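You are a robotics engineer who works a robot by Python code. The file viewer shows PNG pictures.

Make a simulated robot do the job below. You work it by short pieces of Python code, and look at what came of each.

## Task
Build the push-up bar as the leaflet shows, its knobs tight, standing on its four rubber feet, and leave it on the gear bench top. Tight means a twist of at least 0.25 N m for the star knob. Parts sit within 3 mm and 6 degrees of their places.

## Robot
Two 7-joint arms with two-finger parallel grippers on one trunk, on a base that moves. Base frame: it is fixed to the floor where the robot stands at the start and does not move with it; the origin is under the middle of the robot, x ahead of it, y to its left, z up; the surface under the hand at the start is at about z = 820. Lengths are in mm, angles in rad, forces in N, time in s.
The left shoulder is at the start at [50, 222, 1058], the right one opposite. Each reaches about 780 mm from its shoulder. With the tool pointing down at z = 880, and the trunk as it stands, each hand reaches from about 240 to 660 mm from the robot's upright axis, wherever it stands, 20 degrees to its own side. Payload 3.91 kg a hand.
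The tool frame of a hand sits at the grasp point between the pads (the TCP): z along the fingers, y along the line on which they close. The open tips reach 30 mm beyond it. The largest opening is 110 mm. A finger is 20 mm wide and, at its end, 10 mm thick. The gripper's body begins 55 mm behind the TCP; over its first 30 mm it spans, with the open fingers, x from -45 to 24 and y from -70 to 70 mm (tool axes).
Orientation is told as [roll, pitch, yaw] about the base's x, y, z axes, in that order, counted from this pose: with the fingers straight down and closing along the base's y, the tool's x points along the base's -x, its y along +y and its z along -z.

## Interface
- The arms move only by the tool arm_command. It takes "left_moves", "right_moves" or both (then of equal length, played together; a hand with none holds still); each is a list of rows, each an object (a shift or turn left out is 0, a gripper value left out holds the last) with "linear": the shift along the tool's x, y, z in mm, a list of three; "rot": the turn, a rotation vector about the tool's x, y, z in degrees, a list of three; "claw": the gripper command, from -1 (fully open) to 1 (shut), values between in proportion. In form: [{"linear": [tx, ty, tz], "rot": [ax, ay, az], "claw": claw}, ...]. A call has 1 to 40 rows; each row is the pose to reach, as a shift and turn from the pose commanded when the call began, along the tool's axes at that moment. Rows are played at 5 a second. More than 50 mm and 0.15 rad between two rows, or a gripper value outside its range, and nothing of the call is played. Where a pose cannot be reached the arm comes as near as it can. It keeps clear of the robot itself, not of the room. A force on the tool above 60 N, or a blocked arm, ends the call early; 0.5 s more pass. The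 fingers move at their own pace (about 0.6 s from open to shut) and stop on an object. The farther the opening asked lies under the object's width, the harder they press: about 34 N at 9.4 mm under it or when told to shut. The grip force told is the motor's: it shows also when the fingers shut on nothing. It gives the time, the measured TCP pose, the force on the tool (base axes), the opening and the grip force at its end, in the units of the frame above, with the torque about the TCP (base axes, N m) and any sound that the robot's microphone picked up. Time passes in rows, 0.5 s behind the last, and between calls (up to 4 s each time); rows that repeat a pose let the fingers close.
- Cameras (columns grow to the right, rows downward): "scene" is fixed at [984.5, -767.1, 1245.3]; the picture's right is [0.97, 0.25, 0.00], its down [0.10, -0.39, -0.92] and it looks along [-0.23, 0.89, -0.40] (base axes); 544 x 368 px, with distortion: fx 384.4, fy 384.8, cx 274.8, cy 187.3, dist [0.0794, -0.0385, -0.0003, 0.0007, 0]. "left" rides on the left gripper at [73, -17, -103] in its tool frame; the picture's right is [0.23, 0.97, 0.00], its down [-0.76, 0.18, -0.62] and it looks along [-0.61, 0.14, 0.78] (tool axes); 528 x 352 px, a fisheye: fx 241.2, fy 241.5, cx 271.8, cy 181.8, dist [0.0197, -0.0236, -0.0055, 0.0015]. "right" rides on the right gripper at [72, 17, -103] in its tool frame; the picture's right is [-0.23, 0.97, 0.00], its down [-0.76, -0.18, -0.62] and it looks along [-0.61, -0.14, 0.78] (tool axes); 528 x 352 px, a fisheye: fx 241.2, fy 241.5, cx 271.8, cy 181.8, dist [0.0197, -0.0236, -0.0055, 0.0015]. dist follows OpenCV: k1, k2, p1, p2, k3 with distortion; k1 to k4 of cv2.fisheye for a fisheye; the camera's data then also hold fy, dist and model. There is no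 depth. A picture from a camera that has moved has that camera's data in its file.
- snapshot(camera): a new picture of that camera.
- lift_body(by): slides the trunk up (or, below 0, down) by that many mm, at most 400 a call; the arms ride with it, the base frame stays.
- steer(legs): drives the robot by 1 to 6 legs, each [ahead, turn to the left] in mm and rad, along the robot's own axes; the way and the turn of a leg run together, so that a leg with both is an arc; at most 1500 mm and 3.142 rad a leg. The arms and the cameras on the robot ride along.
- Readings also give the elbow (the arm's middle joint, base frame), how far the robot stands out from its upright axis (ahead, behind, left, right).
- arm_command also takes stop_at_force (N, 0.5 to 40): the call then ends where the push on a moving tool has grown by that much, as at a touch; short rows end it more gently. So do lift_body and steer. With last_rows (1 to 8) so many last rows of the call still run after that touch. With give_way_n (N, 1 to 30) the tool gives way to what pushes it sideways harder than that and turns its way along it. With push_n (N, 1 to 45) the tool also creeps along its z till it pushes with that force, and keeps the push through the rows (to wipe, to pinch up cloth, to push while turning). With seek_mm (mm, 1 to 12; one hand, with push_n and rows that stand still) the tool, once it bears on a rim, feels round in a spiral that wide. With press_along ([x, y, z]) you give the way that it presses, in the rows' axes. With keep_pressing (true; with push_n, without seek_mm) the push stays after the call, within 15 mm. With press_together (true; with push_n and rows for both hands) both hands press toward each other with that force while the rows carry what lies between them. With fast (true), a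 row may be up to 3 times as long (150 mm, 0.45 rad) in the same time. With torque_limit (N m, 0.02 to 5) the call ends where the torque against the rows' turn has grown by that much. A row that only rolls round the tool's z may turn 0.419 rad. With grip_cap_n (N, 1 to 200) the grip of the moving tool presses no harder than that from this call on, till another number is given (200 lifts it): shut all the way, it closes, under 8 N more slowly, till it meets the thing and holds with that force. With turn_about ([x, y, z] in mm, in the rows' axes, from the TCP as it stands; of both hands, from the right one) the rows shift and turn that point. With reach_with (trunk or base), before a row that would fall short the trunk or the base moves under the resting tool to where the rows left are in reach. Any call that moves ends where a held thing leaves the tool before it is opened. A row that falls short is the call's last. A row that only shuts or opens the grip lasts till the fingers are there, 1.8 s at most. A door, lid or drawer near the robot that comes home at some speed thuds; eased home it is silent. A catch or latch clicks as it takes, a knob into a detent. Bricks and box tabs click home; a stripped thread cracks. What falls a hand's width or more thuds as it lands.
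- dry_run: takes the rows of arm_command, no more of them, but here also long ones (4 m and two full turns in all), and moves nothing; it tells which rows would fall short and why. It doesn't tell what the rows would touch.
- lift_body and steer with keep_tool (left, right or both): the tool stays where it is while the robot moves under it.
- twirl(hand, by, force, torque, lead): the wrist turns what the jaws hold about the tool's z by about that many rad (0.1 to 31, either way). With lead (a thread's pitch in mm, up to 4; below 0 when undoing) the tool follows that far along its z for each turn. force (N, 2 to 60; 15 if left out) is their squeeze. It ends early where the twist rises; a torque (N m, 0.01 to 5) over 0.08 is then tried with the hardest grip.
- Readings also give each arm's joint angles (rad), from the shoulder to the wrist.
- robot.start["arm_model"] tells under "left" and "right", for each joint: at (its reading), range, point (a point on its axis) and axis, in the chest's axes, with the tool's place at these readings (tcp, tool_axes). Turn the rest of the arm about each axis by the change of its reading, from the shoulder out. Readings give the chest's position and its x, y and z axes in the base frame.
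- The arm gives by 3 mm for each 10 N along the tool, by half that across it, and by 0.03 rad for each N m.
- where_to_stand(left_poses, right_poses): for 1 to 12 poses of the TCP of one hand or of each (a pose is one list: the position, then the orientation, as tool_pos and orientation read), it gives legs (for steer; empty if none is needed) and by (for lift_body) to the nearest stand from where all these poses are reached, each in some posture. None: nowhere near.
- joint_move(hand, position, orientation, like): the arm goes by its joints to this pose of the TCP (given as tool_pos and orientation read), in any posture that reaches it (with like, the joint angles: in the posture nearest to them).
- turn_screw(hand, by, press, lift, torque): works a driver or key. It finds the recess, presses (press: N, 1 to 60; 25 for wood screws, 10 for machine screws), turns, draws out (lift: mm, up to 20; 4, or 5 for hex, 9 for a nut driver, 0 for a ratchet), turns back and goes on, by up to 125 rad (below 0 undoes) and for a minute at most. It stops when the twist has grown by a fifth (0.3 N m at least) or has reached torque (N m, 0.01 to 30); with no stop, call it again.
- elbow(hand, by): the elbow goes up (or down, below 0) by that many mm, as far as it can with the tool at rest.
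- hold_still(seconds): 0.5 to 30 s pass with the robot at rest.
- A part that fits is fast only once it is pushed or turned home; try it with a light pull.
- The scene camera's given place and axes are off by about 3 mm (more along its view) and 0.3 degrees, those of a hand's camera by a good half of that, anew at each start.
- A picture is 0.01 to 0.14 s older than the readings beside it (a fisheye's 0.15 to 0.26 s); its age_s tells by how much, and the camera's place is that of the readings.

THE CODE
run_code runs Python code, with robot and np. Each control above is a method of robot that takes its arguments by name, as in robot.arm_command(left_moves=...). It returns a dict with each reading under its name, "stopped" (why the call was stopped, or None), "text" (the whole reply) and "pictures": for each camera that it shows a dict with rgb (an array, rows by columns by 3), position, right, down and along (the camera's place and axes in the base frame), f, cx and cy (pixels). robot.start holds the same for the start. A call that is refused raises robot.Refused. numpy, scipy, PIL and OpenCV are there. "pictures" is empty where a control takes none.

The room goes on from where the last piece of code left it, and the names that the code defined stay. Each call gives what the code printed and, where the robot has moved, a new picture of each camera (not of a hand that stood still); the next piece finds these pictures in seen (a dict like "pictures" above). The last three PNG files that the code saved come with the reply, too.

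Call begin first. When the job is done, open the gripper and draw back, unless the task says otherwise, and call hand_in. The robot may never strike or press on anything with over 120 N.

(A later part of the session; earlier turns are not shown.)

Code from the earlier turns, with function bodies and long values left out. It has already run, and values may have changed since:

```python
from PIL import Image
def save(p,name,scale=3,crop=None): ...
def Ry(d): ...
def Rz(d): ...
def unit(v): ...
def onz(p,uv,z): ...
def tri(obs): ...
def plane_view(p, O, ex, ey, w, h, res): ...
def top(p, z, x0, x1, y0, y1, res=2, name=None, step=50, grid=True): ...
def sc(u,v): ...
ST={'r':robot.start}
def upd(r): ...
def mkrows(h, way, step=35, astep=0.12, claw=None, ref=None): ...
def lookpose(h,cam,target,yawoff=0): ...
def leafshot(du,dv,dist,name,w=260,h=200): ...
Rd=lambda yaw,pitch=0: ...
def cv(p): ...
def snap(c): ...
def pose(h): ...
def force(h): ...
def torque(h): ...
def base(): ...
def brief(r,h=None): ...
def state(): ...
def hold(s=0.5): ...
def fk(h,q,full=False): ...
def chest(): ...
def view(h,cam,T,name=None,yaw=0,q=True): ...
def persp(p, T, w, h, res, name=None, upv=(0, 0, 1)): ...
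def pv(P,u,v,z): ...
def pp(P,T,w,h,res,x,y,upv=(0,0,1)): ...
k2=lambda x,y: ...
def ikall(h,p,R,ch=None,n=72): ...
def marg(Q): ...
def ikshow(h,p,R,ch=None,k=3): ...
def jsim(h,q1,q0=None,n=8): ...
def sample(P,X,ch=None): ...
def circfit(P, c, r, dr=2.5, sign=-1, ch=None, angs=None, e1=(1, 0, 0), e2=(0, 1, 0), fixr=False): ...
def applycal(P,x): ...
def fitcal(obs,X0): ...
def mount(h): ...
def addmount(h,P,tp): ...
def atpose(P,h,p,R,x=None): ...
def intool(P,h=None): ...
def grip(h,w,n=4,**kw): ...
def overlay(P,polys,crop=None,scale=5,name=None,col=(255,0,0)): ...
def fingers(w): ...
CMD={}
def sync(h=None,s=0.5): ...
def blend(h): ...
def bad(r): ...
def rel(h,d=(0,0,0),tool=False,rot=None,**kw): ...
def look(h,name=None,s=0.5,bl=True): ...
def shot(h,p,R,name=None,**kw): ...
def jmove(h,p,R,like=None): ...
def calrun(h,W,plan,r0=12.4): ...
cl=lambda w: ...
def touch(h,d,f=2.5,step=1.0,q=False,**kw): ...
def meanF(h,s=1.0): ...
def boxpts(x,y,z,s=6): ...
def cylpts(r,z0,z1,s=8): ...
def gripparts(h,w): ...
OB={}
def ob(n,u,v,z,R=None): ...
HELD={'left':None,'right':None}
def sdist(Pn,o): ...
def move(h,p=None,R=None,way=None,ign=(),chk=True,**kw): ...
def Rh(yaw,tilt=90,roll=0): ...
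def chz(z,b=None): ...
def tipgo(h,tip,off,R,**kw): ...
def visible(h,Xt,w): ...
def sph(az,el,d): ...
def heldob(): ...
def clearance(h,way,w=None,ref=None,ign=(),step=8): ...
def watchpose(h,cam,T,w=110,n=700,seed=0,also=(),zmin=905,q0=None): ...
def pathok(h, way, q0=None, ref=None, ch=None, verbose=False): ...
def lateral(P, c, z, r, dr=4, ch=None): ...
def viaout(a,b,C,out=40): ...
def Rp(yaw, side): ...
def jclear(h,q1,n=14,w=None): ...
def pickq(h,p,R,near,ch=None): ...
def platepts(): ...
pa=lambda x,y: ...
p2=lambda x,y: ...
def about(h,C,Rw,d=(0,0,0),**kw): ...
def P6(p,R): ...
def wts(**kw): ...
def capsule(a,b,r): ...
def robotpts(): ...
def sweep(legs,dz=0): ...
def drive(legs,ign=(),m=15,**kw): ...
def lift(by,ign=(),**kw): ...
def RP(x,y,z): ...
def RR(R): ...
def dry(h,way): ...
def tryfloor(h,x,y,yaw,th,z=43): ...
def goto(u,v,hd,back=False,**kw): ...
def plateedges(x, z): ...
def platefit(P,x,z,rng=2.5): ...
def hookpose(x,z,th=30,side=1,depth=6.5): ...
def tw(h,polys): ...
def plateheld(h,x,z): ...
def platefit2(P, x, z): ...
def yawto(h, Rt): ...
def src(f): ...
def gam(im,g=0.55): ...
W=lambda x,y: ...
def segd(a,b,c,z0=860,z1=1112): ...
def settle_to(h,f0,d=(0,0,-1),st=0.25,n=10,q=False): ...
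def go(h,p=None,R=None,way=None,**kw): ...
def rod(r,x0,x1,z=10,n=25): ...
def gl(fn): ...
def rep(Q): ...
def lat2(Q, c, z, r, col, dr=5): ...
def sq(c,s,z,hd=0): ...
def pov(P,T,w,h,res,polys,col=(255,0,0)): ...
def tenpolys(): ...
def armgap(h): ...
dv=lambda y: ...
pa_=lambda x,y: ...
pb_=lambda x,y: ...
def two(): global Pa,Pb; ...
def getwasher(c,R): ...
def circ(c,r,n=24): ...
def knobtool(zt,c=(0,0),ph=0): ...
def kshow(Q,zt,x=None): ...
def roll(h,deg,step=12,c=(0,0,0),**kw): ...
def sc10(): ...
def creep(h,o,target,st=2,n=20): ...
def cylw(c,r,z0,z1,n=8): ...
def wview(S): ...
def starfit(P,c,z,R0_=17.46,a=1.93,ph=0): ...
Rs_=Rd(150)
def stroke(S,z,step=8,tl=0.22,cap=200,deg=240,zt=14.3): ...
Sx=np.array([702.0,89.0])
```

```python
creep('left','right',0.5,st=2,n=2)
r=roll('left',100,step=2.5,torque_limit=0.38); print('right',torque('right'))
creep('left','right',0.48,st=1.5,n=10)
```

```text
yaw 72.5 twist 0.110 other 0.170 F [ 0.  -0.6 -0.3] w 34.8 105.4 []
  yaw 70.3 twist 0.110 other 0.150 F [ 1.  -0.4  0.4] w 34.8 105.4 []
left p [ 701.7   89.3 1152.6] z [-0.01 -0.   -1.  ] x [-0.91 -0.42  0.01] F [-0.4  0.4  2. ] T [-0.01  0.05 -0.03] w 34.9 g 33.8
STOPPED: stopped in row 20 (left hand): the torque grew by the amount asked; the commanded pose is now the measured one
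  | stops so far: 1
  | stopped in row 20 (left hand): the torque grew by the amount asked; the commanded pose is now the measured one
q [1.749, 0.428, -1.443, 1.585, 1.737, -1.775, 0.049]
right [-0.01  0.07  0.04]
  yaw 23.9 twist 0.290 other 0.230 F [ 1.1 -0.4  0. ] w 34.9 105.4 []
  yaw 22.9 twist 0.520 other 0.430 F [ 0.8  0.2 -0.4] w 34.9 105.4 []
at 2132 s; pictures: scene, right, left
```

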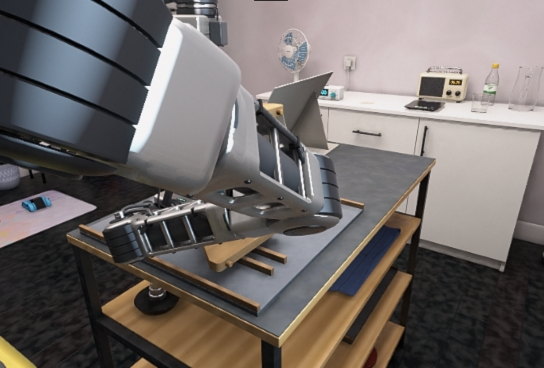

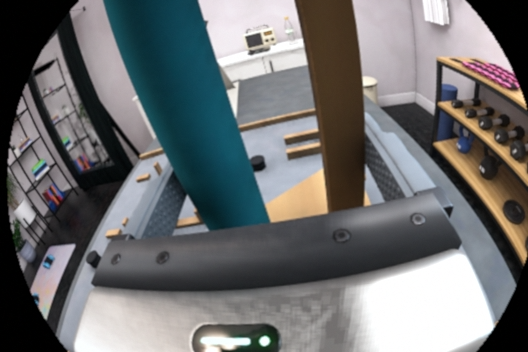

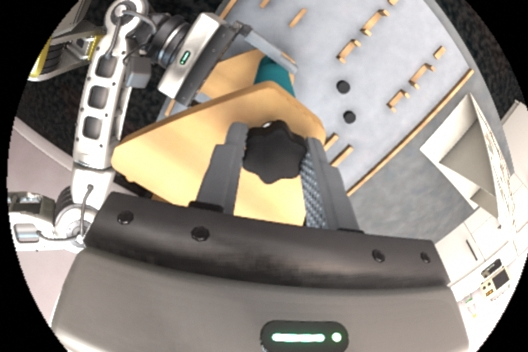

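```python
hold(2); print('after 2 s',torque('left'),torque('right'))
p,R=CMD['left']; move('left',p,R@Rz(-2.5),q=True,chk=False,astep=0.03); print(meanF('left',0.6),torque('left'))
sync(); print(CMD['right'])
for bu in (620,680,776):
  for cz in (1150,1229):
    ch=chz(cz,[bu,-360,90])
    for nm,R in (('x=-u',Rh(90)@Rz(90)),('x=+u',Rh(90)@Rz(-90))):
        Q,E=ikall('right',[568,34,931],R,ch,72); 
        print(bu,cz,nm,'none' if not len(Q) else (Q[marg(Q).argmax()].round(2),round(float(marg(Q).max()),2),E[marg(Q).argmax()].round()))
```

```text
after 2 s [ 0.04 -0.04  0.33] [ 0.03 -0.02 -0.28]
[1.73 0.49 0.6 ] [ 0.02 -0.03 -0.08]
(array([733.26,  75.22, 953.1 ]), array([[ 0.01,  1.  ,  0.02],
       [-0.  , -0.02,  1.  ],
       [ 1.  , -0.01,  0.  ]]))
620 1150 x=-u (array([ 0.44,  0.1 , -1.41,  1.86,  2.04,  1.51, -0.24]), 0.49, array([ 851., -181.,  881.]))
620 1150 x=+u (array([ 0.44,  0.1 , -1.41,  1.86, -1.1 , -1.51, -0.24]), 0.49, array([ 851., -181.,  881.]))
620 1229 x=-u (array([ 0.43,  0.11, -1.52,  1.62,  2.01,  1.5 ,  0.03]), 0.5, array([ 854., -184.,  959.]))
620 1229 x=+u (array([ 0.43,  0.11, -1.52,  1.62, -1.13, -1.5 ,  0.03]), 0.5, array([ 854., -184.,  959.]))
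680 1150 x=-u (array([ 0.62, -0.09, -1.57,  1.64,  2.18,  1.67, -0.13]), 0.31, array([ 856., -140.,  910.]))
680 1150 x=+u (array([ 0.62, -0.09, -1.57,  1.64, -0.96, -1.67, -0.13]), 0.31, array([ 856., -140.,  910.]))
680 1229 x=-u (array([ 0.48, -0.1 , -1.57,  1.4 ,  2.05,  1.54,  0.07]), 0.31, array([ 854., -175.,  968.]))
680 1229 x=+u (array([ 0.48, -0.1 , -1.57,  1.4 , -1.09, -1.54,  0.07]), 0.31, array([ 854., -175.,  968.]))
776 1150 x=-u none
776 1150 x=+u none
776 1229 x=-u none
776 1229 x=+u none
at 2138 s; pictures: scene, right
```

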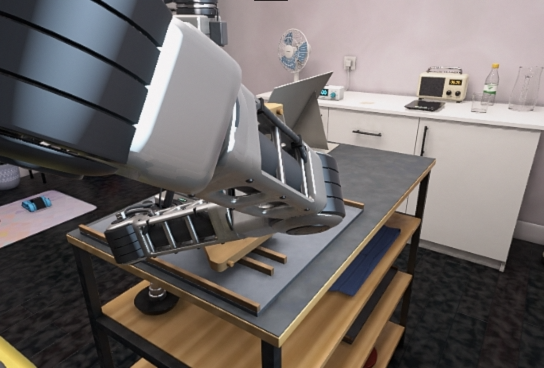

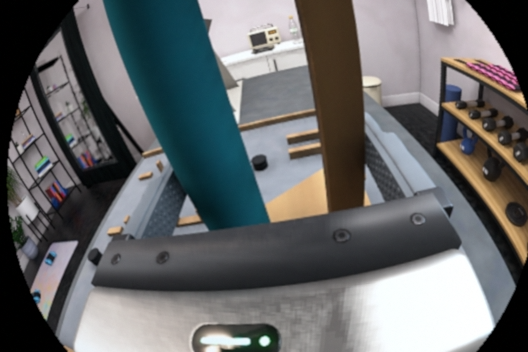

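```python
grip('right',110,n=6); print('left',force('left'),torque('left'))
p,R=CMD['right']
touch('right',(0,-20,0),f=3,step=1,q=True); print(force('right'))
go('right',[745,5,975],Rh(90)@Rz(-180),step=12,q=True,chk=False); print('left',force('left'),torque('left'))
pb=np.array([778.5,5,983.])
wr=[(pb,Rh(90)@Rz(a_)) for a_ in (-135,-90,-45,0)]
pathok('right',wr+[(pb+[0,70,0],None)],verbose=True); print(clearance('right',wr),dry('right',wr[:3]))
```

```text
right p [733.3  75.2 953.1] z [0.02 1.   0.  ] x [ 0.01 -0.    1.  ] F [-0.2  1.  -0.4] T [-0.01  0.01  0.01] w 109.8 g 0.0
  | stops so far: 1
left [-0.35  0.09  0.1 ] [ 0.02 -0.02  0.01]
[0.09 0.35 0.1 ]
left [ 1.14 -0.24  0.2 ] [ 0.04 -0.04  0.04]
   [778.   5. 983.] [ 0.44  0.3  -1.54  1.98 -1.12 -1.6  -0.9 ] [1067. -187.  969.]
   [778.   5. 983.] [ 0.35  0.3  -1.46  1.98 -1.18 -1.51 -0.15] [1065. -209.  959.]
   [778.   5. 983.] [ 0.35  0.3  -1.46  1.98 -1.18 -1.51  0.64] [1065. -209.  959.]
   [778.   5. 983.] [ 0.35  0.3  -1.46  1.98 -1.18 -1.51  1.42] [1065. -209.  959.]
   [778.  75. 983.] [ 0.47  0.28 -1.37  1.85 -1.03 -1.4   1.47] [1061. -175.  973.]
path ok: margin 0.19, lowest elbow 958, end q [ 0.47  0.28 -1.37  1.85 -1.03 -1.4   1.47]
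{} ('every row is in reach', 12)
at 2149 s; pictures: scene, right
```

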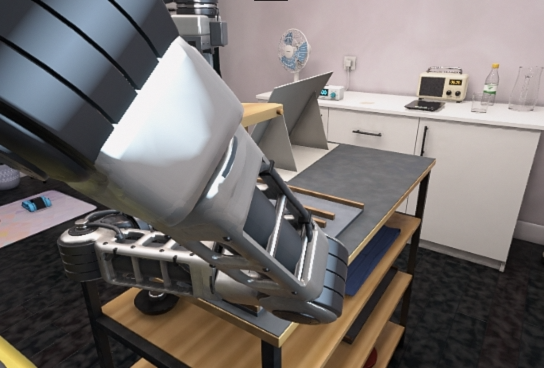

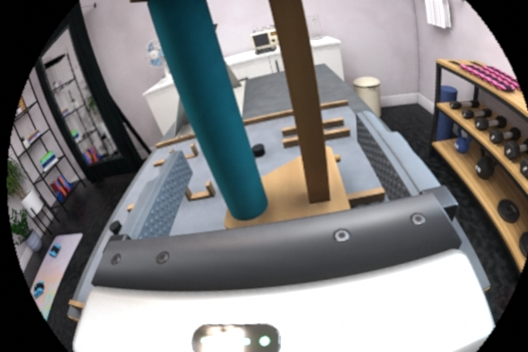

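```python
go('right',way=wr[:2],claw=cl(42),q=True); go('right',way=wr[2:],q=True)
go('right',[778.5,35,983],Rh(90),q=True,step=10)
P=look('right'); im=plane_view(P,[778.5,77.5,983],[1,0,0],[0,0,-1],120,90,8); Image.fromarray(gam(im,0.8)).save('a.png'); print(P['position'],pose('right')[0])
```

```text
[759.14 -65.8  911.82] [778.18  34.75 982.9 ]
at 2156 s; pictures: scene, right, a.png
```

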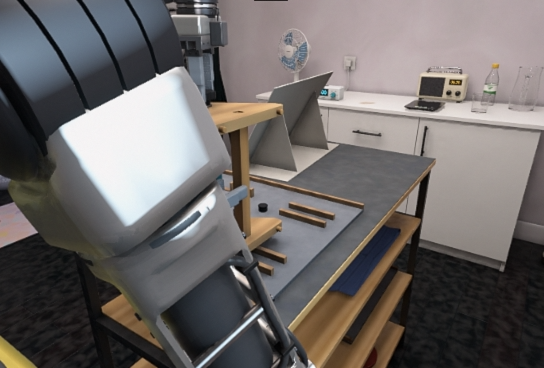

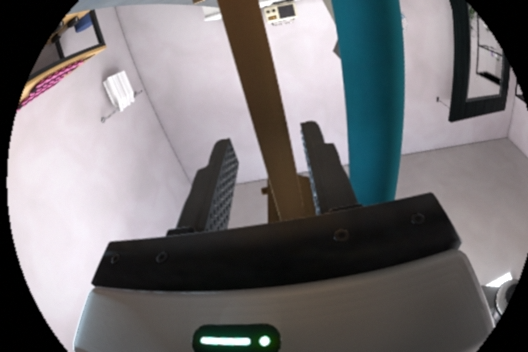

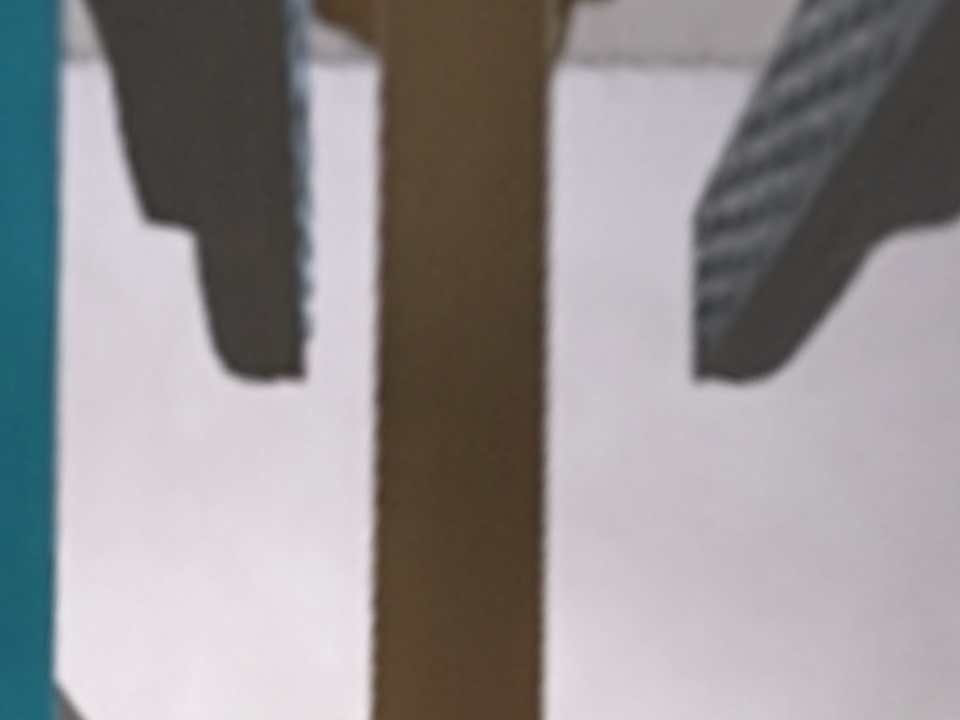

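```python
P=look('left'); xt=platefit(P,[777.5,89,180],1112); top(P,1112,660,830,-15,195,res=4,name='t.png',step=25)
Rb_=Ry(0.7)@Rh(90)
go('right',[776.6,45,983.5],Rb_,q=True,step=5,chk=False)
touch('right',(0,33,0),f=2.5,step=1.2)
grip('right',5,n=7,grip_cap_n=200); print(meanF('right',0.8),torque('right'),force('left'),torque('left'))
```

```text
plate [779.81  90.31 182.15] scale 1.0096 bias -0.19 res 0.88
touch: no contact cmd [776.6  78.  983.5]
right p [777.3  77.  983.7] z [ 0.  1. -0.] x [-0.01 -0.   -1.  ] F [ 0.2  1.  -0.1] T [ 0.01  0.   -0.05] w 41.8 g 0.1
  | stops so far: 1
right p [777.3  77.  983.8] z [ 0.  1. -0.] x [-0.01 -0.   -1.  ] F [-1.1  1.   0.1] T [0.   0.   0.02] w 21.5 g 34.4
  | stops so far: 1
[-0.66 -0.86  0.  ] [0.02 0.01 0.02] [ 0.76 -0.37  0.1 ] [ 0.02 -0.03  0.04]
at 2167 s; pictures: scene, right, t.png
```

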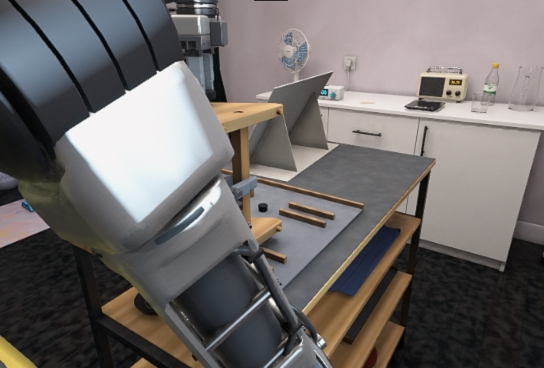

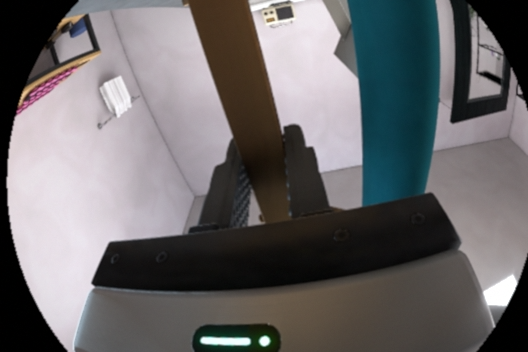

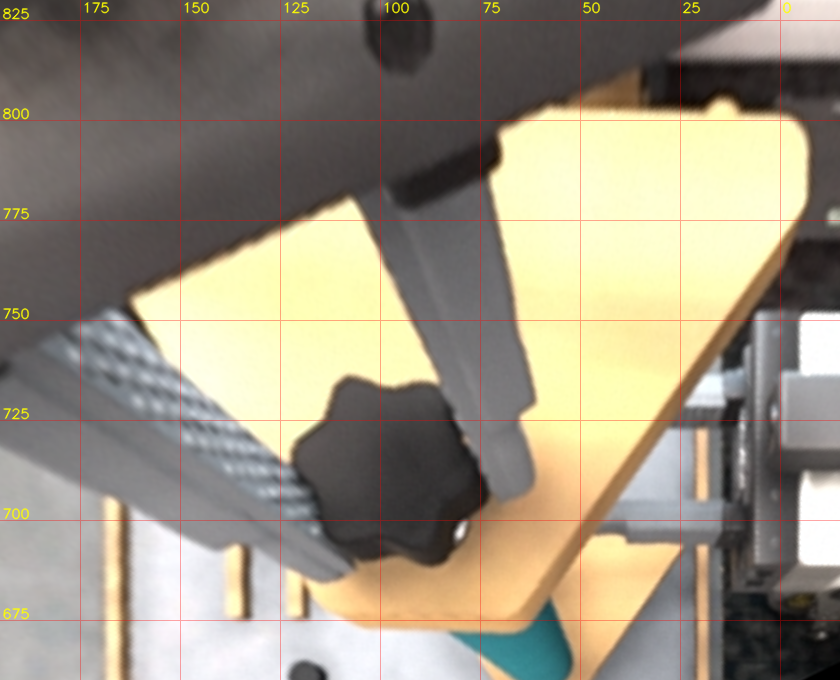

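```python
grip('left',60,n=5); rel('left',(0,0,45),step=10,q=True,chk=False); ob('stud',(682,722),(69,109),(1110,1139))
P=shot('left',[770,110,1215],Rd(60),claw=-1); top(P,1112,660,830,-15,195,res=4,name='t.png',step=25); xt=platefit(P,[777,87.5,178.8],1112)
print(force('right'),torque('right'),pose('right'))
```

```text
left p [ 700.3   88.5 1152.6] z [-0.01  0.   -1.  ] x [-0.91 -0.41  0.01] F [ 0.1 -0.1  0.3] T [-0.02 -0.05  0.03] w 59.9 g 0.0
  | stops so far: 1
plate [779.05  87.59 178.84] scale 0.9977 bias -0.03 res 0.14
[-0.35  0.09  0.  ] [-0.01  0.06  0.03] (array([777.48,  77.02, 983.6 ]), array([[-0.02, -1.  , -0.  ],
       [-0.  , -0.  ,  1.  ],
       [-1.  ,  0.02, -0.  ]]))
at 2172 s; pictures: scene, left, t.png
```

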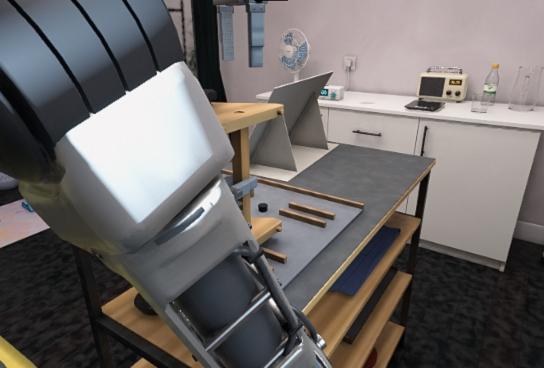

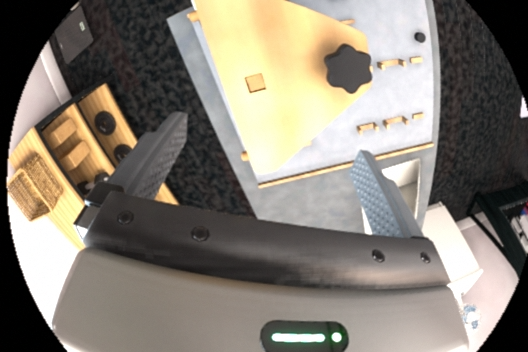

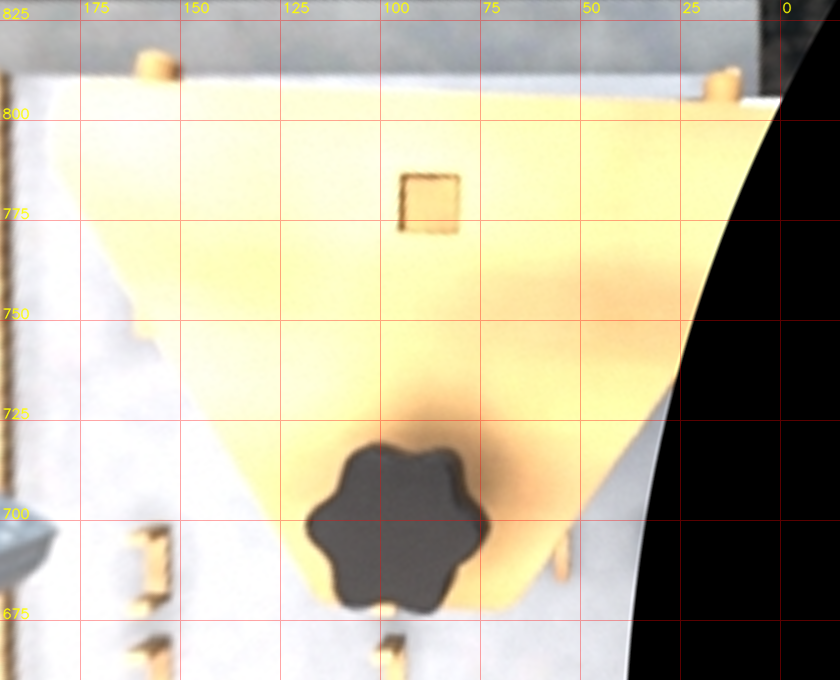

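```python
sync('right'); p,R=CMD['right']
ax=unit([0.0137,0,1]); nn=dv(178.84); nn=unit(nn-ax*(nn@ax)); ee=np.cross(nn,ax)   # along, sideways, towards the bar
RA=np.stack([ax,ee,nn],1); print(np.linalg.det(RA)); OA=np.array([777.3,87.6,983.])
qq=platepts()
def cyla(n0,r,a0,a1,k): return np.array([[a_,r*np.cos(t),n0+r*np.sin(t)] for a_ in np.linspace(a0,a1,k) for t in np.linspace(0,2*np.pi,12,endpoint=False)])
APT=np.vstack([np.c_[np.full(len(qq),a_),qq[:,0],qq[:,1]-28.1] for a_ in (-128,-110,110,128)]+[cyla(77,21.3,-110,110,16),cyla(0,15,-110,110,16),cyla(77,19.6,142,154,2),cyla(77,19.6,-154,-142,2)])
TA=(R.T@(OA-p),R.T@RA); print(TA)
HELDA=TA[0]+APT@TA[1].T
def footfit(P,c,z=844):
    return circfit(P,[c[0],c[1],z],11.5,dr=3,sign=1,angs=(np.degrees(np.arctan2(c[1]-P['position'][1],c[0]-P['position'][0]))+np.arange(-100,101,6)))
go('left',way=[([600,100,1200],Rd(60)),([470,110,1000],Rd(40)),([462,130,905],Rd(30))],q=True,claw=cl(38),step=30)
P=look('left'); print(footfit(P,(448,124))); top(P,844,415,485,90,160,res=9,name='t.png',step=10)
```

```text
0.9999999999999999
(array([ 0.56,  0.17, 10.58]), array([[-1.  , -0.  ,  0.  ],
       [ 0.  , -0.02,  1.  ],
       [-0.  ,  1.  ,  0.02]]))
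(array([448.3 , 125.51, 844.  ]), np.float64(11.677268510540259), np.float64(0.053228686300593075))
at 2177 s; pictures: scene, left, t.png
```

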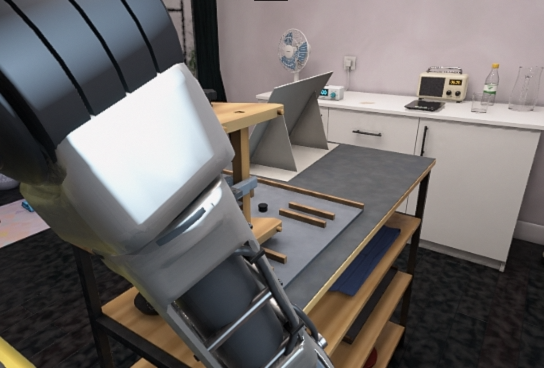

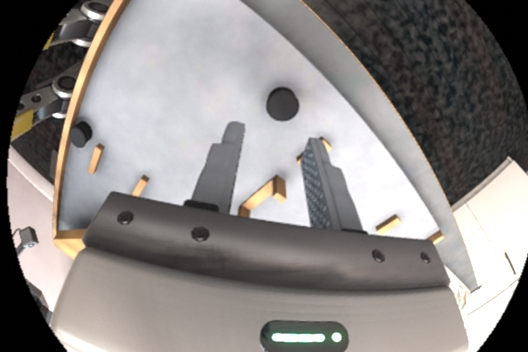

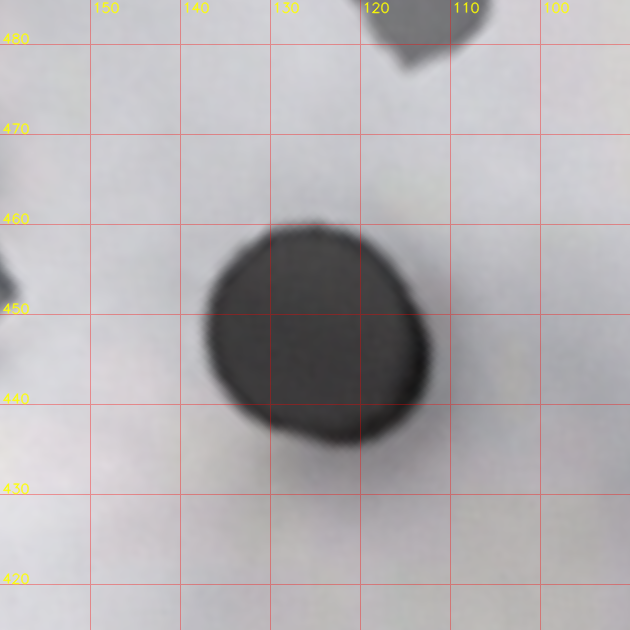

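```python
def pickfoot(c,R,name,cap=10,zt=862):
    tg=np.array([c[0],c[1],837.])-(zt-837)*R[:,2]/abs(R[2,2])
    go('left',tg+[0,0,22],R,claw=cl(36),q=True,step=15,ign=(name,),extra=1)
    P=look('left',bl=False); c2=footfit(P,c); print('foot',c2); d=np.r_[c2[0][:2]-np.array(c[:2]),0]
    if np.linalg.norm(d)>4: raise RuntimeError('foot?')
    if touch('left',tg+d-CMD['left'][0],f=3,step=1.5,q=True): raise RuntimeError('contact')
    grip('left',10,n=7,grip_cap_n=cap); zk=pose('left')[0][2]-844
    rel('left',(0,0,35),step=8,chk=False,q=True); OB.pop(name,None)
    return zk
def putfoot(c,R,name):
    go('left',way=[([c[0],c[1],CMD['left'][0][2]],R),([c[0],c[1],875],R)],q=True,step=25)
    touch('left',(0,0,-17),f=2.5,step=1); grip('left',36,n=5); rel('left',(0,0,45),step=12,chk=False,q=True)
    ob(name,(c[0]-12,c[0]+12),(c[1]-12,c[1]+12),(829,845))
pickfoot((448.3,125.5),Rd(30),'footA'); rel('left',(0,0,15),q=True)
putfoot((445,220),Rd(60),'footA')
go('left',way=[([520,120,960],Rd(75)),([588,10,910],Rd(90))],q=True,step=28)
P=look('left'); cB=footfit(P,(591,-7)); print(cB); top(P,844,555,625,-40,35,res=9,name='t.png',step=10)
```

```text
foot (array([449.06, 124.7 , 844.  ]), np.float64(11.687355246981221), np.float64(0.05395912922323287))
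left p [448.  123.8 863. ] z [-0. -0. -1.] x [-0.86 -0.5   0.  ] F [-0.2 -0.3 -0.6] T [-0.01 -0.01  0.01] w 22.8 g 9.6
  | stops so far: 1
touch: STOP stopped in row 16 (left hand): the force on the tool changed by as much as was asked; the  cmd [445.  220.  862.9]
left p [444.9 219.3 862.9] z [-0.01 -0.   -1.  ] x [-0.5  -0.86  0.  ] F [ 0.7 -0.5  0.3] T [ 0.02 -0.    0.01] w 22.8 g 9.8
  | stops so far: 1
left p [445.  219.3 862.9] z [-0.01 -0.   -1.  ] x [-0.5  -0.86  0.  ] F [-0.2  0.   0. ] T [-0.03 -0.01  0.02] w 35.8 g 0.0
  | stops so far: 1
(array([592.16,  -7.31, 844.  ]), np.float64(11.64818689148444), np.float64(0.05039738644652747))
at 2199 s; pictures: scene, left, t.png
```

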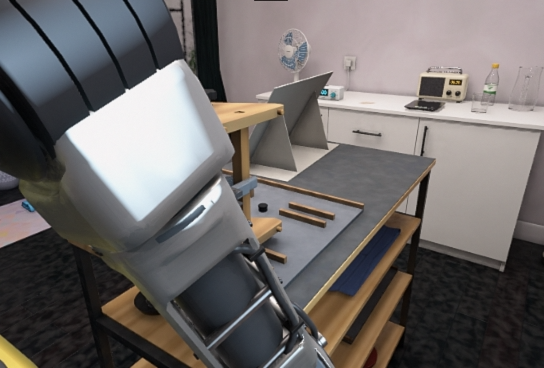

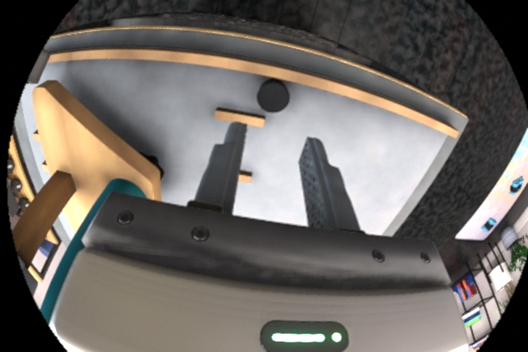

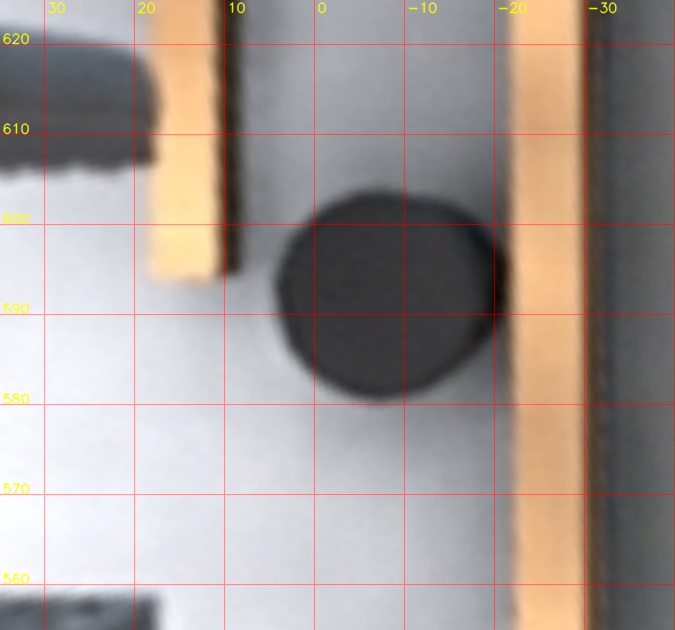

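```python
zkB=pickfoot((592.2,-7.0),Rd(90),'footB',cap=20)
go('left',way=[([520,0,930],None),([420,20,1060],Rd(50))],q=True,step=25)
P=look('left',bl=False); Q=intool(P,'left'); print(zkB,circfit(Q,[0,0,zkB],11.6,dr=2.5,sign=1,angs=np.r_[115:246:5]))
for k in ('plateR','plateT','barV','braceV','stud'): OB.pop(k,None)
HELD['right']=HELDA
Rup=Rh(90)@Rz(-90); pf=np.array([790,78,1062.])
wf=[(CMD['right'][0]+[0,0,40],None),(pf,Rh(90)),(pf,Rh(90)@Rz(-45)),(pf,Rup)]
pathok('right',wf,verbose=True); print(dry('right',wf),clearance('right',wf[1:],ref=(wf[0][0],Rh(90))))
```

```text
foot (array([592.18,  -7.43, 844.  ]), np.float64(11.707006649798023), np.float64(0.05150866782218255))
left p [591.6  -6.  861.3] z [ 0.  0. -1.] x [-0. -1. -0.] F [ 0.2 -0.2  0.1] T [ 0.01 -0.02 -0.03] w 22.2 g 20.0
  | stops so far: 1
17.299999999999955 (array([ 1.07,  0.24, 17.3 ]), np.float64(11.660926229172189), np.float64(0.09495934595280531))
   [ 777.   77. 1024.] [ 0.42  0.24 -1.24  1.95 -1.02 -1.35  1.32] [1052. -185.  968.]
   [ 790.   78. 1062.] [ 0.49  0.28 -1.23  2.07 -0.92 -1.42  1.22] [1061. -167.  980.]
   [ 790.   78. 1062.] [ 0.49  0.28 -1.23  2.07 -0.92 -1.42  0.43] [1061. -167.  980.]
   [ 790.   78. 1062.] [ 0.49  0.28 -1.23  2.07 -0.92 -1.42 -0.35] [1061. -167.  980.]
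path ok: margin 0.45, lowest elbow 963, end q [ 0.49  0.28 -1.23  2.07 -0.92 -1.42 -0.35]
('every row is in reach', 10) {}
at 2211 s; pictures: scene, left
```

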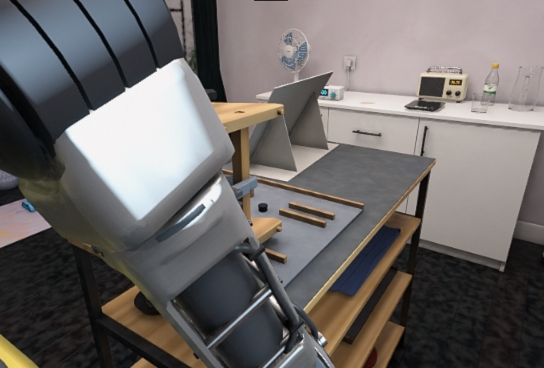

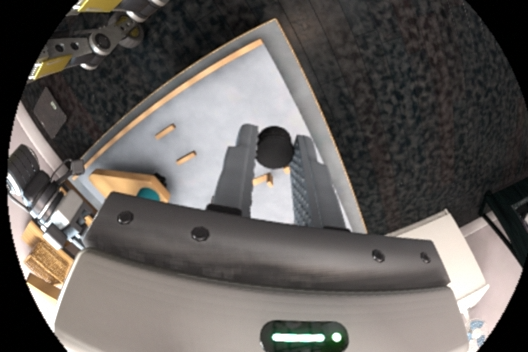

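```python
rel('right',(0,0,6),step=0.7,q=True,chk=False); f=meanF('right',1.5); print(f,torque('right'),ST['r']['right_grip_width'])
if -7.5<f[2]<-5:
    go('right',way=[(CMD['right'][0]+[0,0,34],None),(pf,Rh(90))],step=4,astep=0.01,q=True,chk=False)
    go('right',pf,Rup,astep=0.05); print(meanF('right',1),torque('right'))
```

```text
[ 0.6  -0.22 -6.2 ] [-0.08 -0.24  0.02] 21.5
right p [ 789.6   79.4 1060.3] z [ 0.  1. -0.] x [ 1. -0.  0.] F [ 0.2 -0.3 -7.1] T [-0.07 -0.01  0.02] w 21.5 g 34.4
  | stops so far: 1
[ 0.44 -0.06 -6.4 ] [-0.08  0.02 -0.01]
at 2228 s; pictures: scene, right
```

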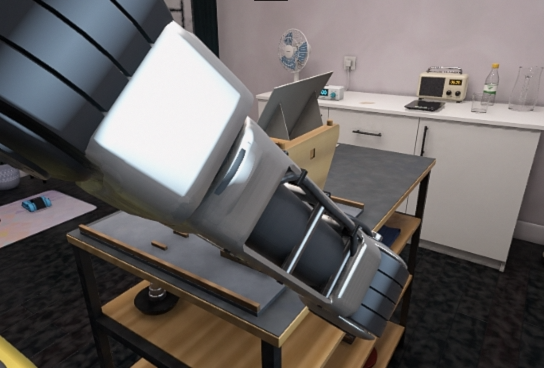

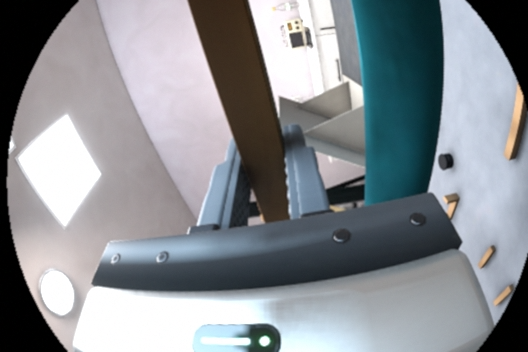

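```python
legs=[[-200,0],[0,36.5],[235,0],[0,-36.5]]
print(sweep(legs)); drive(legs,m=10); sync(); state()
print(CMD['right'][0],force('right'),ST['r']['right_grip_width'],ST['r']['left_grip_width'])
```

```text
({'base:bench': 33}, array([ 636.85, -370.82,   89.99]))
  sweep near {'base:bench': 33}
base [ 634.69 -370.77   90.05] out [469.0, 293.0, 570.0, 355.0]
base [ 634.69 -370.77   90.05] out [469.0, 293.0, 570.0, 355.0] trunk [-474.0, 8.0] chest [ 639.01 -369.49 1231.  ]
left [1.618, 1.349, -1.562, 1.977, 1.6, -1.614, -0.068] elbow [ 127.11 -234.92 1235.6 ]
right [0.73, 0.328, -1.447, 2.066, -0.794, -1.6, -0.201] elbow [ 937.75 -124.59 1017.8 ]
[ 652.77   69.72 1062.2 ] [ 0.69  0.77 -6.5 ] 21.5 22.2
at 2265 s; pictures: scene, right, left
```

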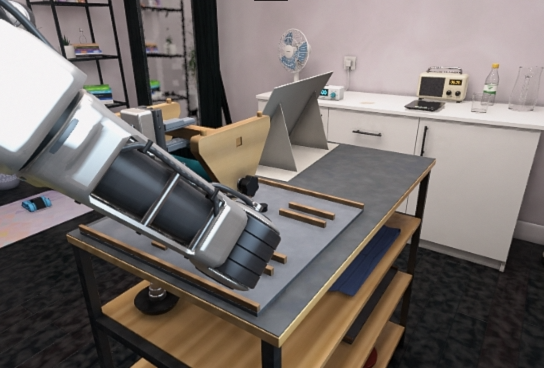

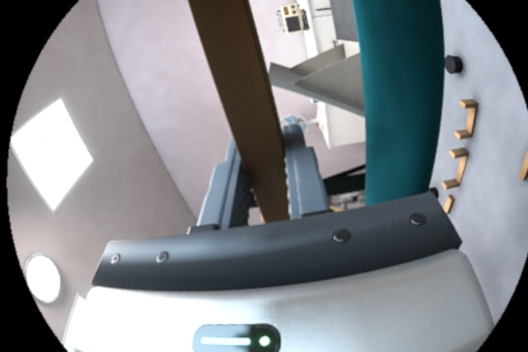

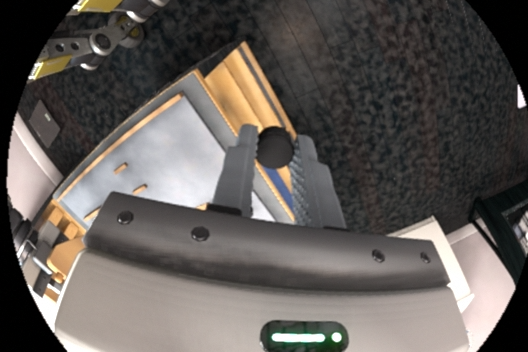

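```python
drive([[12,0]],m=10); lift(-75); sync()
ob('strip17',(586,634),(13,23),(829,837)); ob('strip76',(586,634),(71,81),(829,837))
RAt=np.stack([[-1,0,0],[0,1,0],[0,0,-1]],1).astype(float); Rh_=RAt@TA[1].T; OT=np.array([566,47,931.3]); pH=OT-Rh_@TA[0]; print(pH,Rh_)
wr=[(pH+[0,0,55],Rh_),(pH+[0,0,14],Rh_)]
pathok('right',wr+[(pH,Rh_)],verbose=True); print(dry('right',wr+[(pH,Rh_)]),clearance('right',wr+[(pH,Rh_)]))
go('right',way=wr,step=10); state()
go('left',[345,60,930],Rh(0,50),q=True,step=25); P=look('left'); save(dict(P,rgb=P['rgb'][::-1,::-1].copy()),'a.png',2)
```

```text
sweep near {'base:bench': 21}
base [ 637.84 -356.88   89.99] out [469.0, 293.0, 570.0, 355.0]
chest z 1156.1 [-399.0, 83.0]
[565.4   36.43 931.69] [[ 1.   -0.    0.  ]
 [-0.   -0.02  1.  ]
 [-0.   -1.   -0.02]]
   [565.  36. 987.] [ 0.65  0.01 -1.5   1.91 -0.91 -1.72 -0.3 ] [ 843. -125.  920.]
   [565.  36. 946.] [ 0.56  0.03 -1.51  1.82 -0.99 -1.64 -0.21] [ 850. -146.  905.]
   [565.  36. 932.] [ 0.54  0.04 -1.51  1.78 -1.01 -1.62 -0.18] [ 851. -153.  900.]
path ok: margin 0.28, lowest elbow 900, end q [ 0.54  0.04 -1.51  1.78 -1.01 -1.62 -0.18]
('every row is in reach', 4) {'held:mat': -0.1, 'held:rib66': 8.0, 'held:strip76': 8.7, 'held:strip17': 8.7, 'held:bench': 10.9}
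  near {'held:rib66': 11.0}
right p [564.1  35.3 944.4] z [ 0.01  1.   -0.02] x [ 1.   -0.01 -0.  ] F [ 0.6 -0.2 -5.9] T [-0.06  0.01  0.03] w 21.5 g 33.8
  | stops so far: 1
base [ 637.84 -356.88   89.99] out [435.0, 293.0, 570.0, 293.0] trunk [-399.0, 83.0] chest [ 637.96 -356.   1158.3 ]
left [1.618, 1.349, -1.564, 1.976, 1.6, -1.613, -0.07] elbow [ 130.39 -221.73 1159.7 ]
right [0.625, 0.028, -1.569, 1.806, -0.935, -1.696, -0.168] elbow [ 850.49 -130.41  913.4 ]
at 2276 s; pictures: scene, right, left, a.png
```

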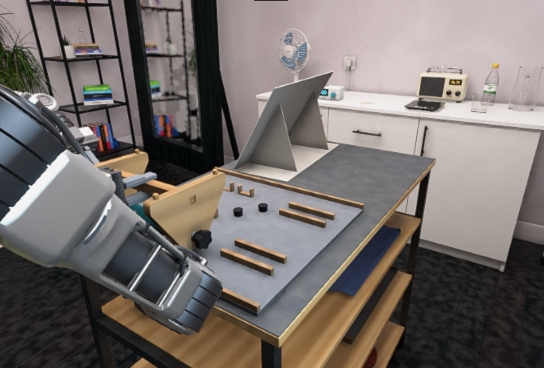

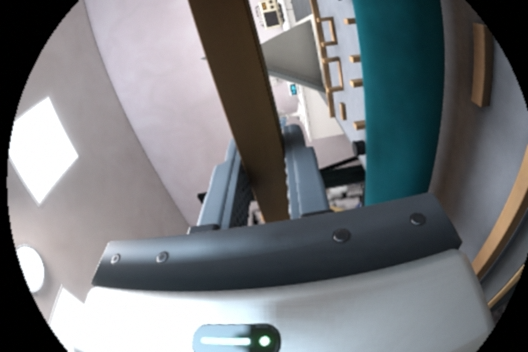

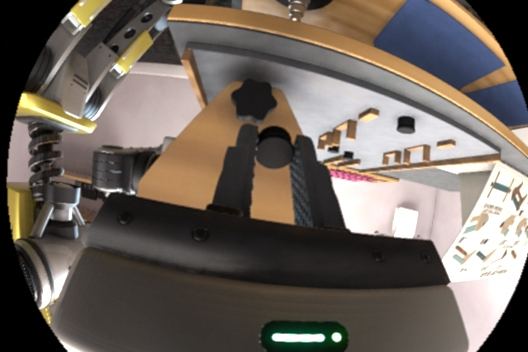

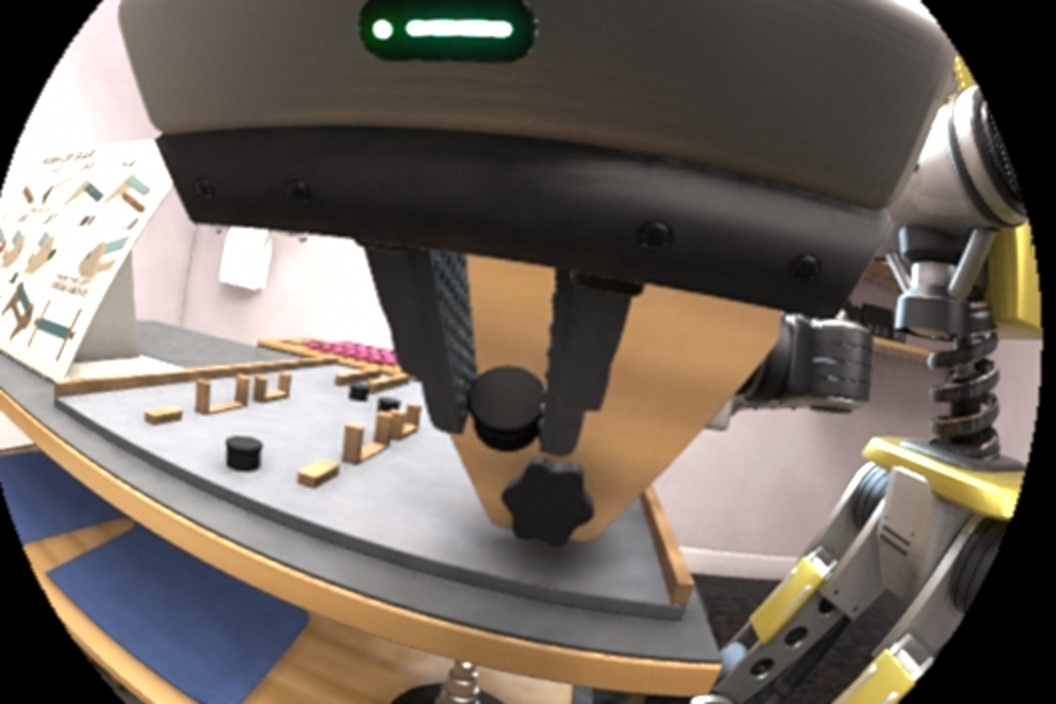

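```python
touch('right',(0,0,-19),f=3.5,step=0.6)
for i in range(8):
    f=meanF('right',1); t=torque('right'); print(CMD['right'][0].round(1),f.round(1),t.round(2))
    if f[2]>1: break
    rel('right',(0,0,-0.35),q=True,chk=False)
```

```text
touch: STOP stopped in row 26 (right hand): the force on the tool changed by as much as was asked; the cmd [565.4  36.4 931.3]
right p [564.8  35.2 931.3] z [ 0.01  1.   -0.02] x [ 1.   -0.01  0.  ] F [ 0.1 -0.9 -5.3] T [ 0.01  0.01 -0.01] w 21.5 g 34.0
  | stops so far: 1
[565.4  36.4 931.3] [ 0.3 -0.9 -4.6] [ 0.01  0.03 -0.01]
[565.4  36.4 931. ] [-0.2 -0.5 -6. ] [-0.05 -0.02  0.  ]
[565.4  36.4 930.6] [-0.5 -1.6 -2.3] [ 0.01 -0.01 -0.03]
[565.4  36.4 930.2] [-0.1 -0.9 -2.6] [-0.02 -0.01 -0.05]
[565.4  36.4 929.9] [ 0.6 -0.3 -1. ] [ 0.03 -0.01  0.02]
[565.4  36.4 929.5] [ 2.1 -0.8 -1. ] [ 0.02 -0.02 -0.03]
[565.4  36.4 929.2] [ 2.1 -0.9  0.5] [ 0.03 -0.04  0.01]
[565.4  36.4 928.8] [ 1.4 -2.4  2.3] [ 0.03 -0.02  0.05]
at 2293 s; pictures: scene, right
```

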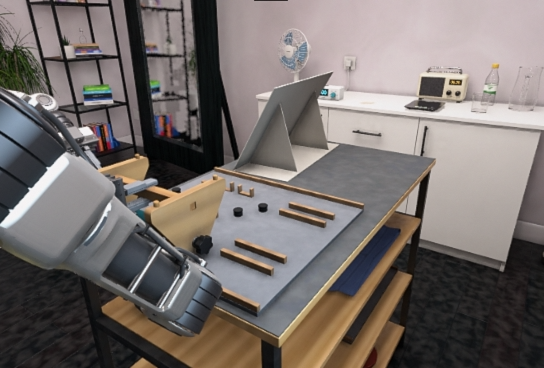

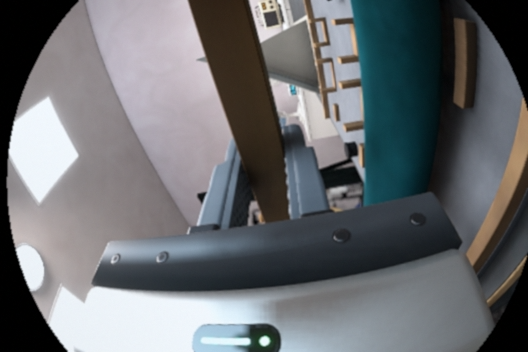

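```python
rel('right',(0,0,-1.6),step=0.4,q=True,chk=False); print(meanF('right',1),torque('right'))
HELD['right']=None
ob('plA',(437,457),(-50,144),(829,969)); ob('plB',(675,695),(-50,144),(829,969)); ob('brH',(457,675),(25,69),(829,943)); ob('knA',(411,437),(27,67),(829,875)); ob('knB',(695,721),(27,67),(829,875))
pegs={'nl':(447,-26),'fl':(447,120),'nr':(685,-26),'fr':(685,120)}
def pegview(k,R,d=30,z=1022):
    c=pegs[k]; go('left',np.array([c[0],c[1],z])-d*R[:,0],R,q=True,step=25); return look('left')
go('left',way=[([350,70,1030],Rh(10,30)),([440,110,1050],Rd(70))],q=True)
Pa=pegview('fl',Rd(90)); Pb=pegview('fl',Rd(0))
c=pegs['fl']; Image.fromarray(np.hstack([top(Q,968.5,c[0]-20,c[0]+20,c[1]-20,c[1]+20,res=13,step=5) for Q in (Pa,Pb)])).save('a.png'); print(Pa['position'],Pb['position'])
```

```text
[ 1.05 -0.27  4.6 ] [ 0.08 -0.07 -0.02]
[ 465.54   78.17 1123.58] [ 404.69  101.4  1123.29]
at 2304 s; pictures: scene, left, a.png
```

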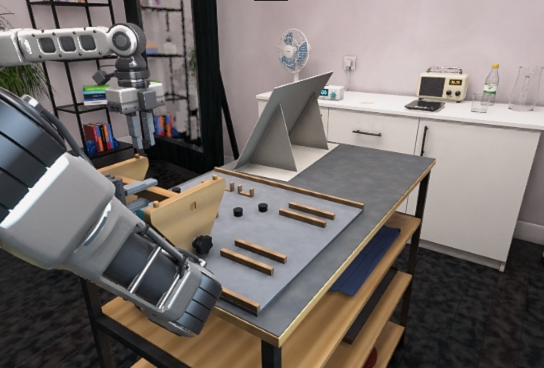

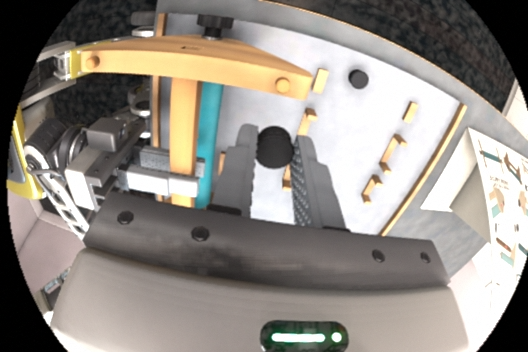

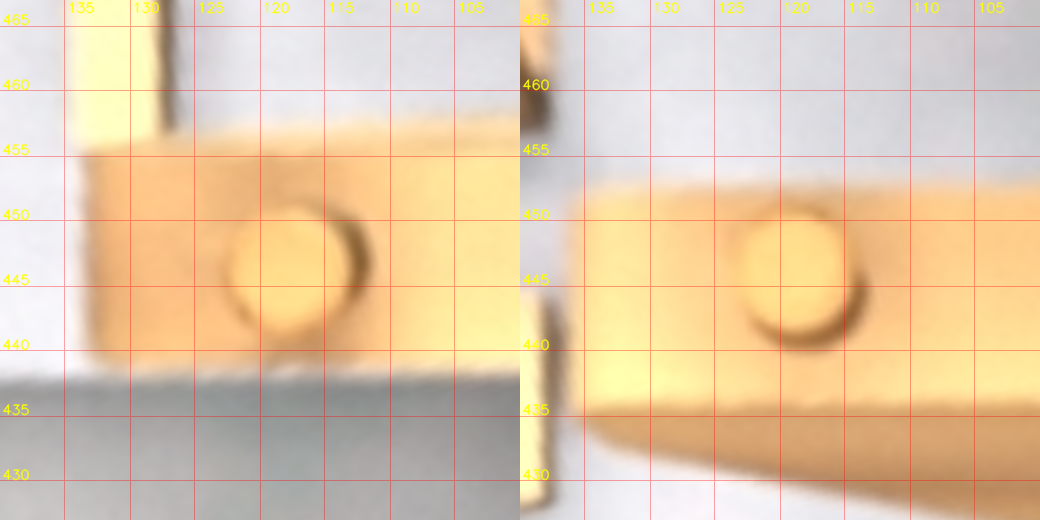

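```python
Rf_=Rd(0); Q=intool(look('left',bl=False),'left'); ft=circfit(Q,[1,0,zkB],11.6,dr=2.5,sign=1,angs=np.r_[115:246:5],fixr=True)[0]; print(ft)
offF=np.array([ft[0],ft[1],zkB+15]); pg=np.array([446.0,118.4,968.5])
go('left',pg+[0,0,5]-Rf_@offF,Rf_,q=True,step=5,ign=('plA',)); hold(0.5); print('foot axis',pose('left')[0]+Rf_@offF)
touch('left',(0,0,-16),f=3,step=0.5); print('foot bottom',pose('left')[0]+Rf_@offF)
settle_to('left',3,st=0.35,n=8); print('foot bottom',pose('left')[0]+Rf_@offF,'right',force('right'))
Ps=snap('scene'); save(Ps,'b.png',10,crop=(105,130,175,185))
```

```text
[ 1.18  0.05 17.3 ]
foot axis [446.68 118.41 973.4 ]
touch: STOP stopped in row 17 (left hand): the force on the tool changed by as much as was asked; the  cmd [447.2 118.4 998.5]
left p [446.1 117.1 998.5] z [ 0.  0. -1.] x [-1.  0. -0.] F [-1.1  0.1  0.4] T [0.02 0.02 0.01] w 22.2 g 19.9
  | stops so far: 1
foot bottom [444.89 117.16 966.2 ]
   [447.2 118.4 998.5] [0.1 0.1 0.6] [ 0.03  0.01 -0.01]
   [447.2 118.4 998.2] [-0.5 -0.1  0.4] [0.01 0.01 0.01]
   [447.2 118.4 997.8] [-0.6  0.6  1.6] [0.01 0.03 0.02]
   [447.2 118.4 997.4] [0.4 0.  0.4] [ 0.01  0.   -0.02]
   [447.2 118.4 997.1] [-0.2 -0.7  0.4] [ 0.01 -0.02  0.01]
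   [447.2 118.4 996.7] [0.2 0.1 0.2] [-0.02  0.03 -0.01]
   [447.2 118.4 996.4] [ 0.1 -0.4 -0.2] [-0.03 -0.02  0.01]
   [447.2 118.4 996. ] [-0.5 -0.4 -0.5] [0.05 0.01 0.03]
foot bottom [445.57 118.87 963.4 ] right [-0.25 -0.19 -0.2 ]
at 2320 s; pictures: scene, left, b.png
```

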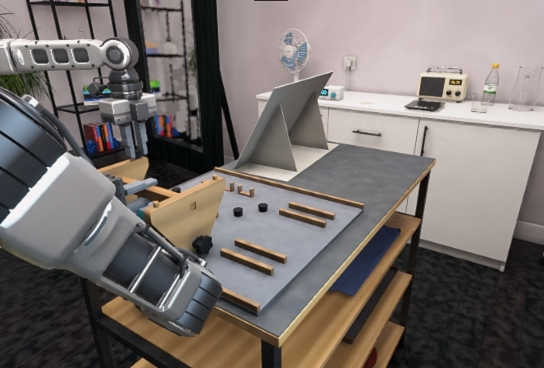

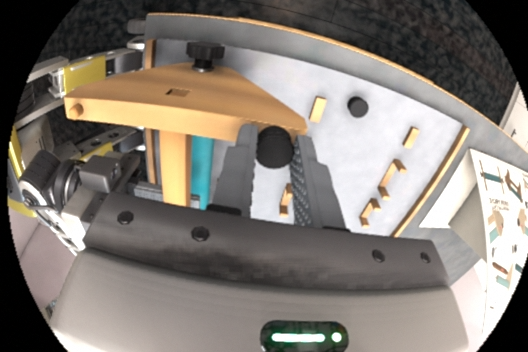

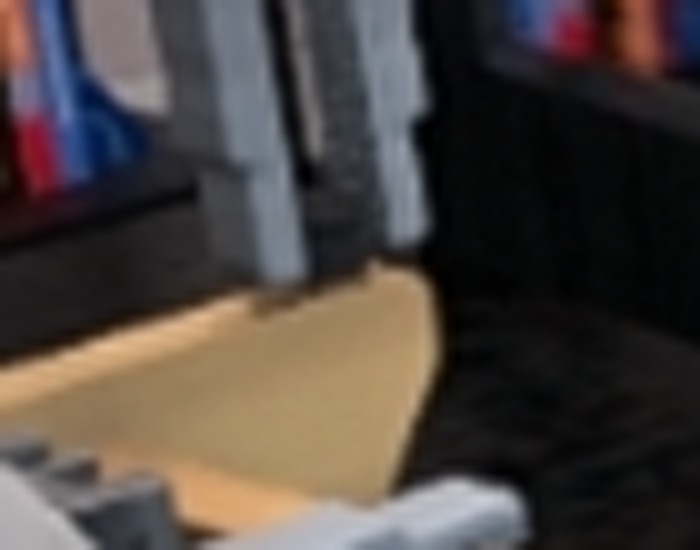

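```python
print(pose('left'),pose('right'))
print(pegs,offF)
```

```text
(array([446.75, 118.82, 995.7 ]), array([[-1.,  0.,  0.],
       [ 0.,  1.,  0.],
       [-0.,  0., -1.]])) (array([564.34,  35.04, 931.7 ]), array([[ 1.  , -0.  ,  0.  ],
       [-0.  , -0.01,  1.  ],
       [-0.  , -1.  , -0.01]]))
{'nl': (447, -26), 'fl': (447, 120), 'nr': (685, -26), 'fr': (685, 120)} [ 1.18  0.05 32.3 ]
at 2320 s; pictures: none, as the robot has not moved
```

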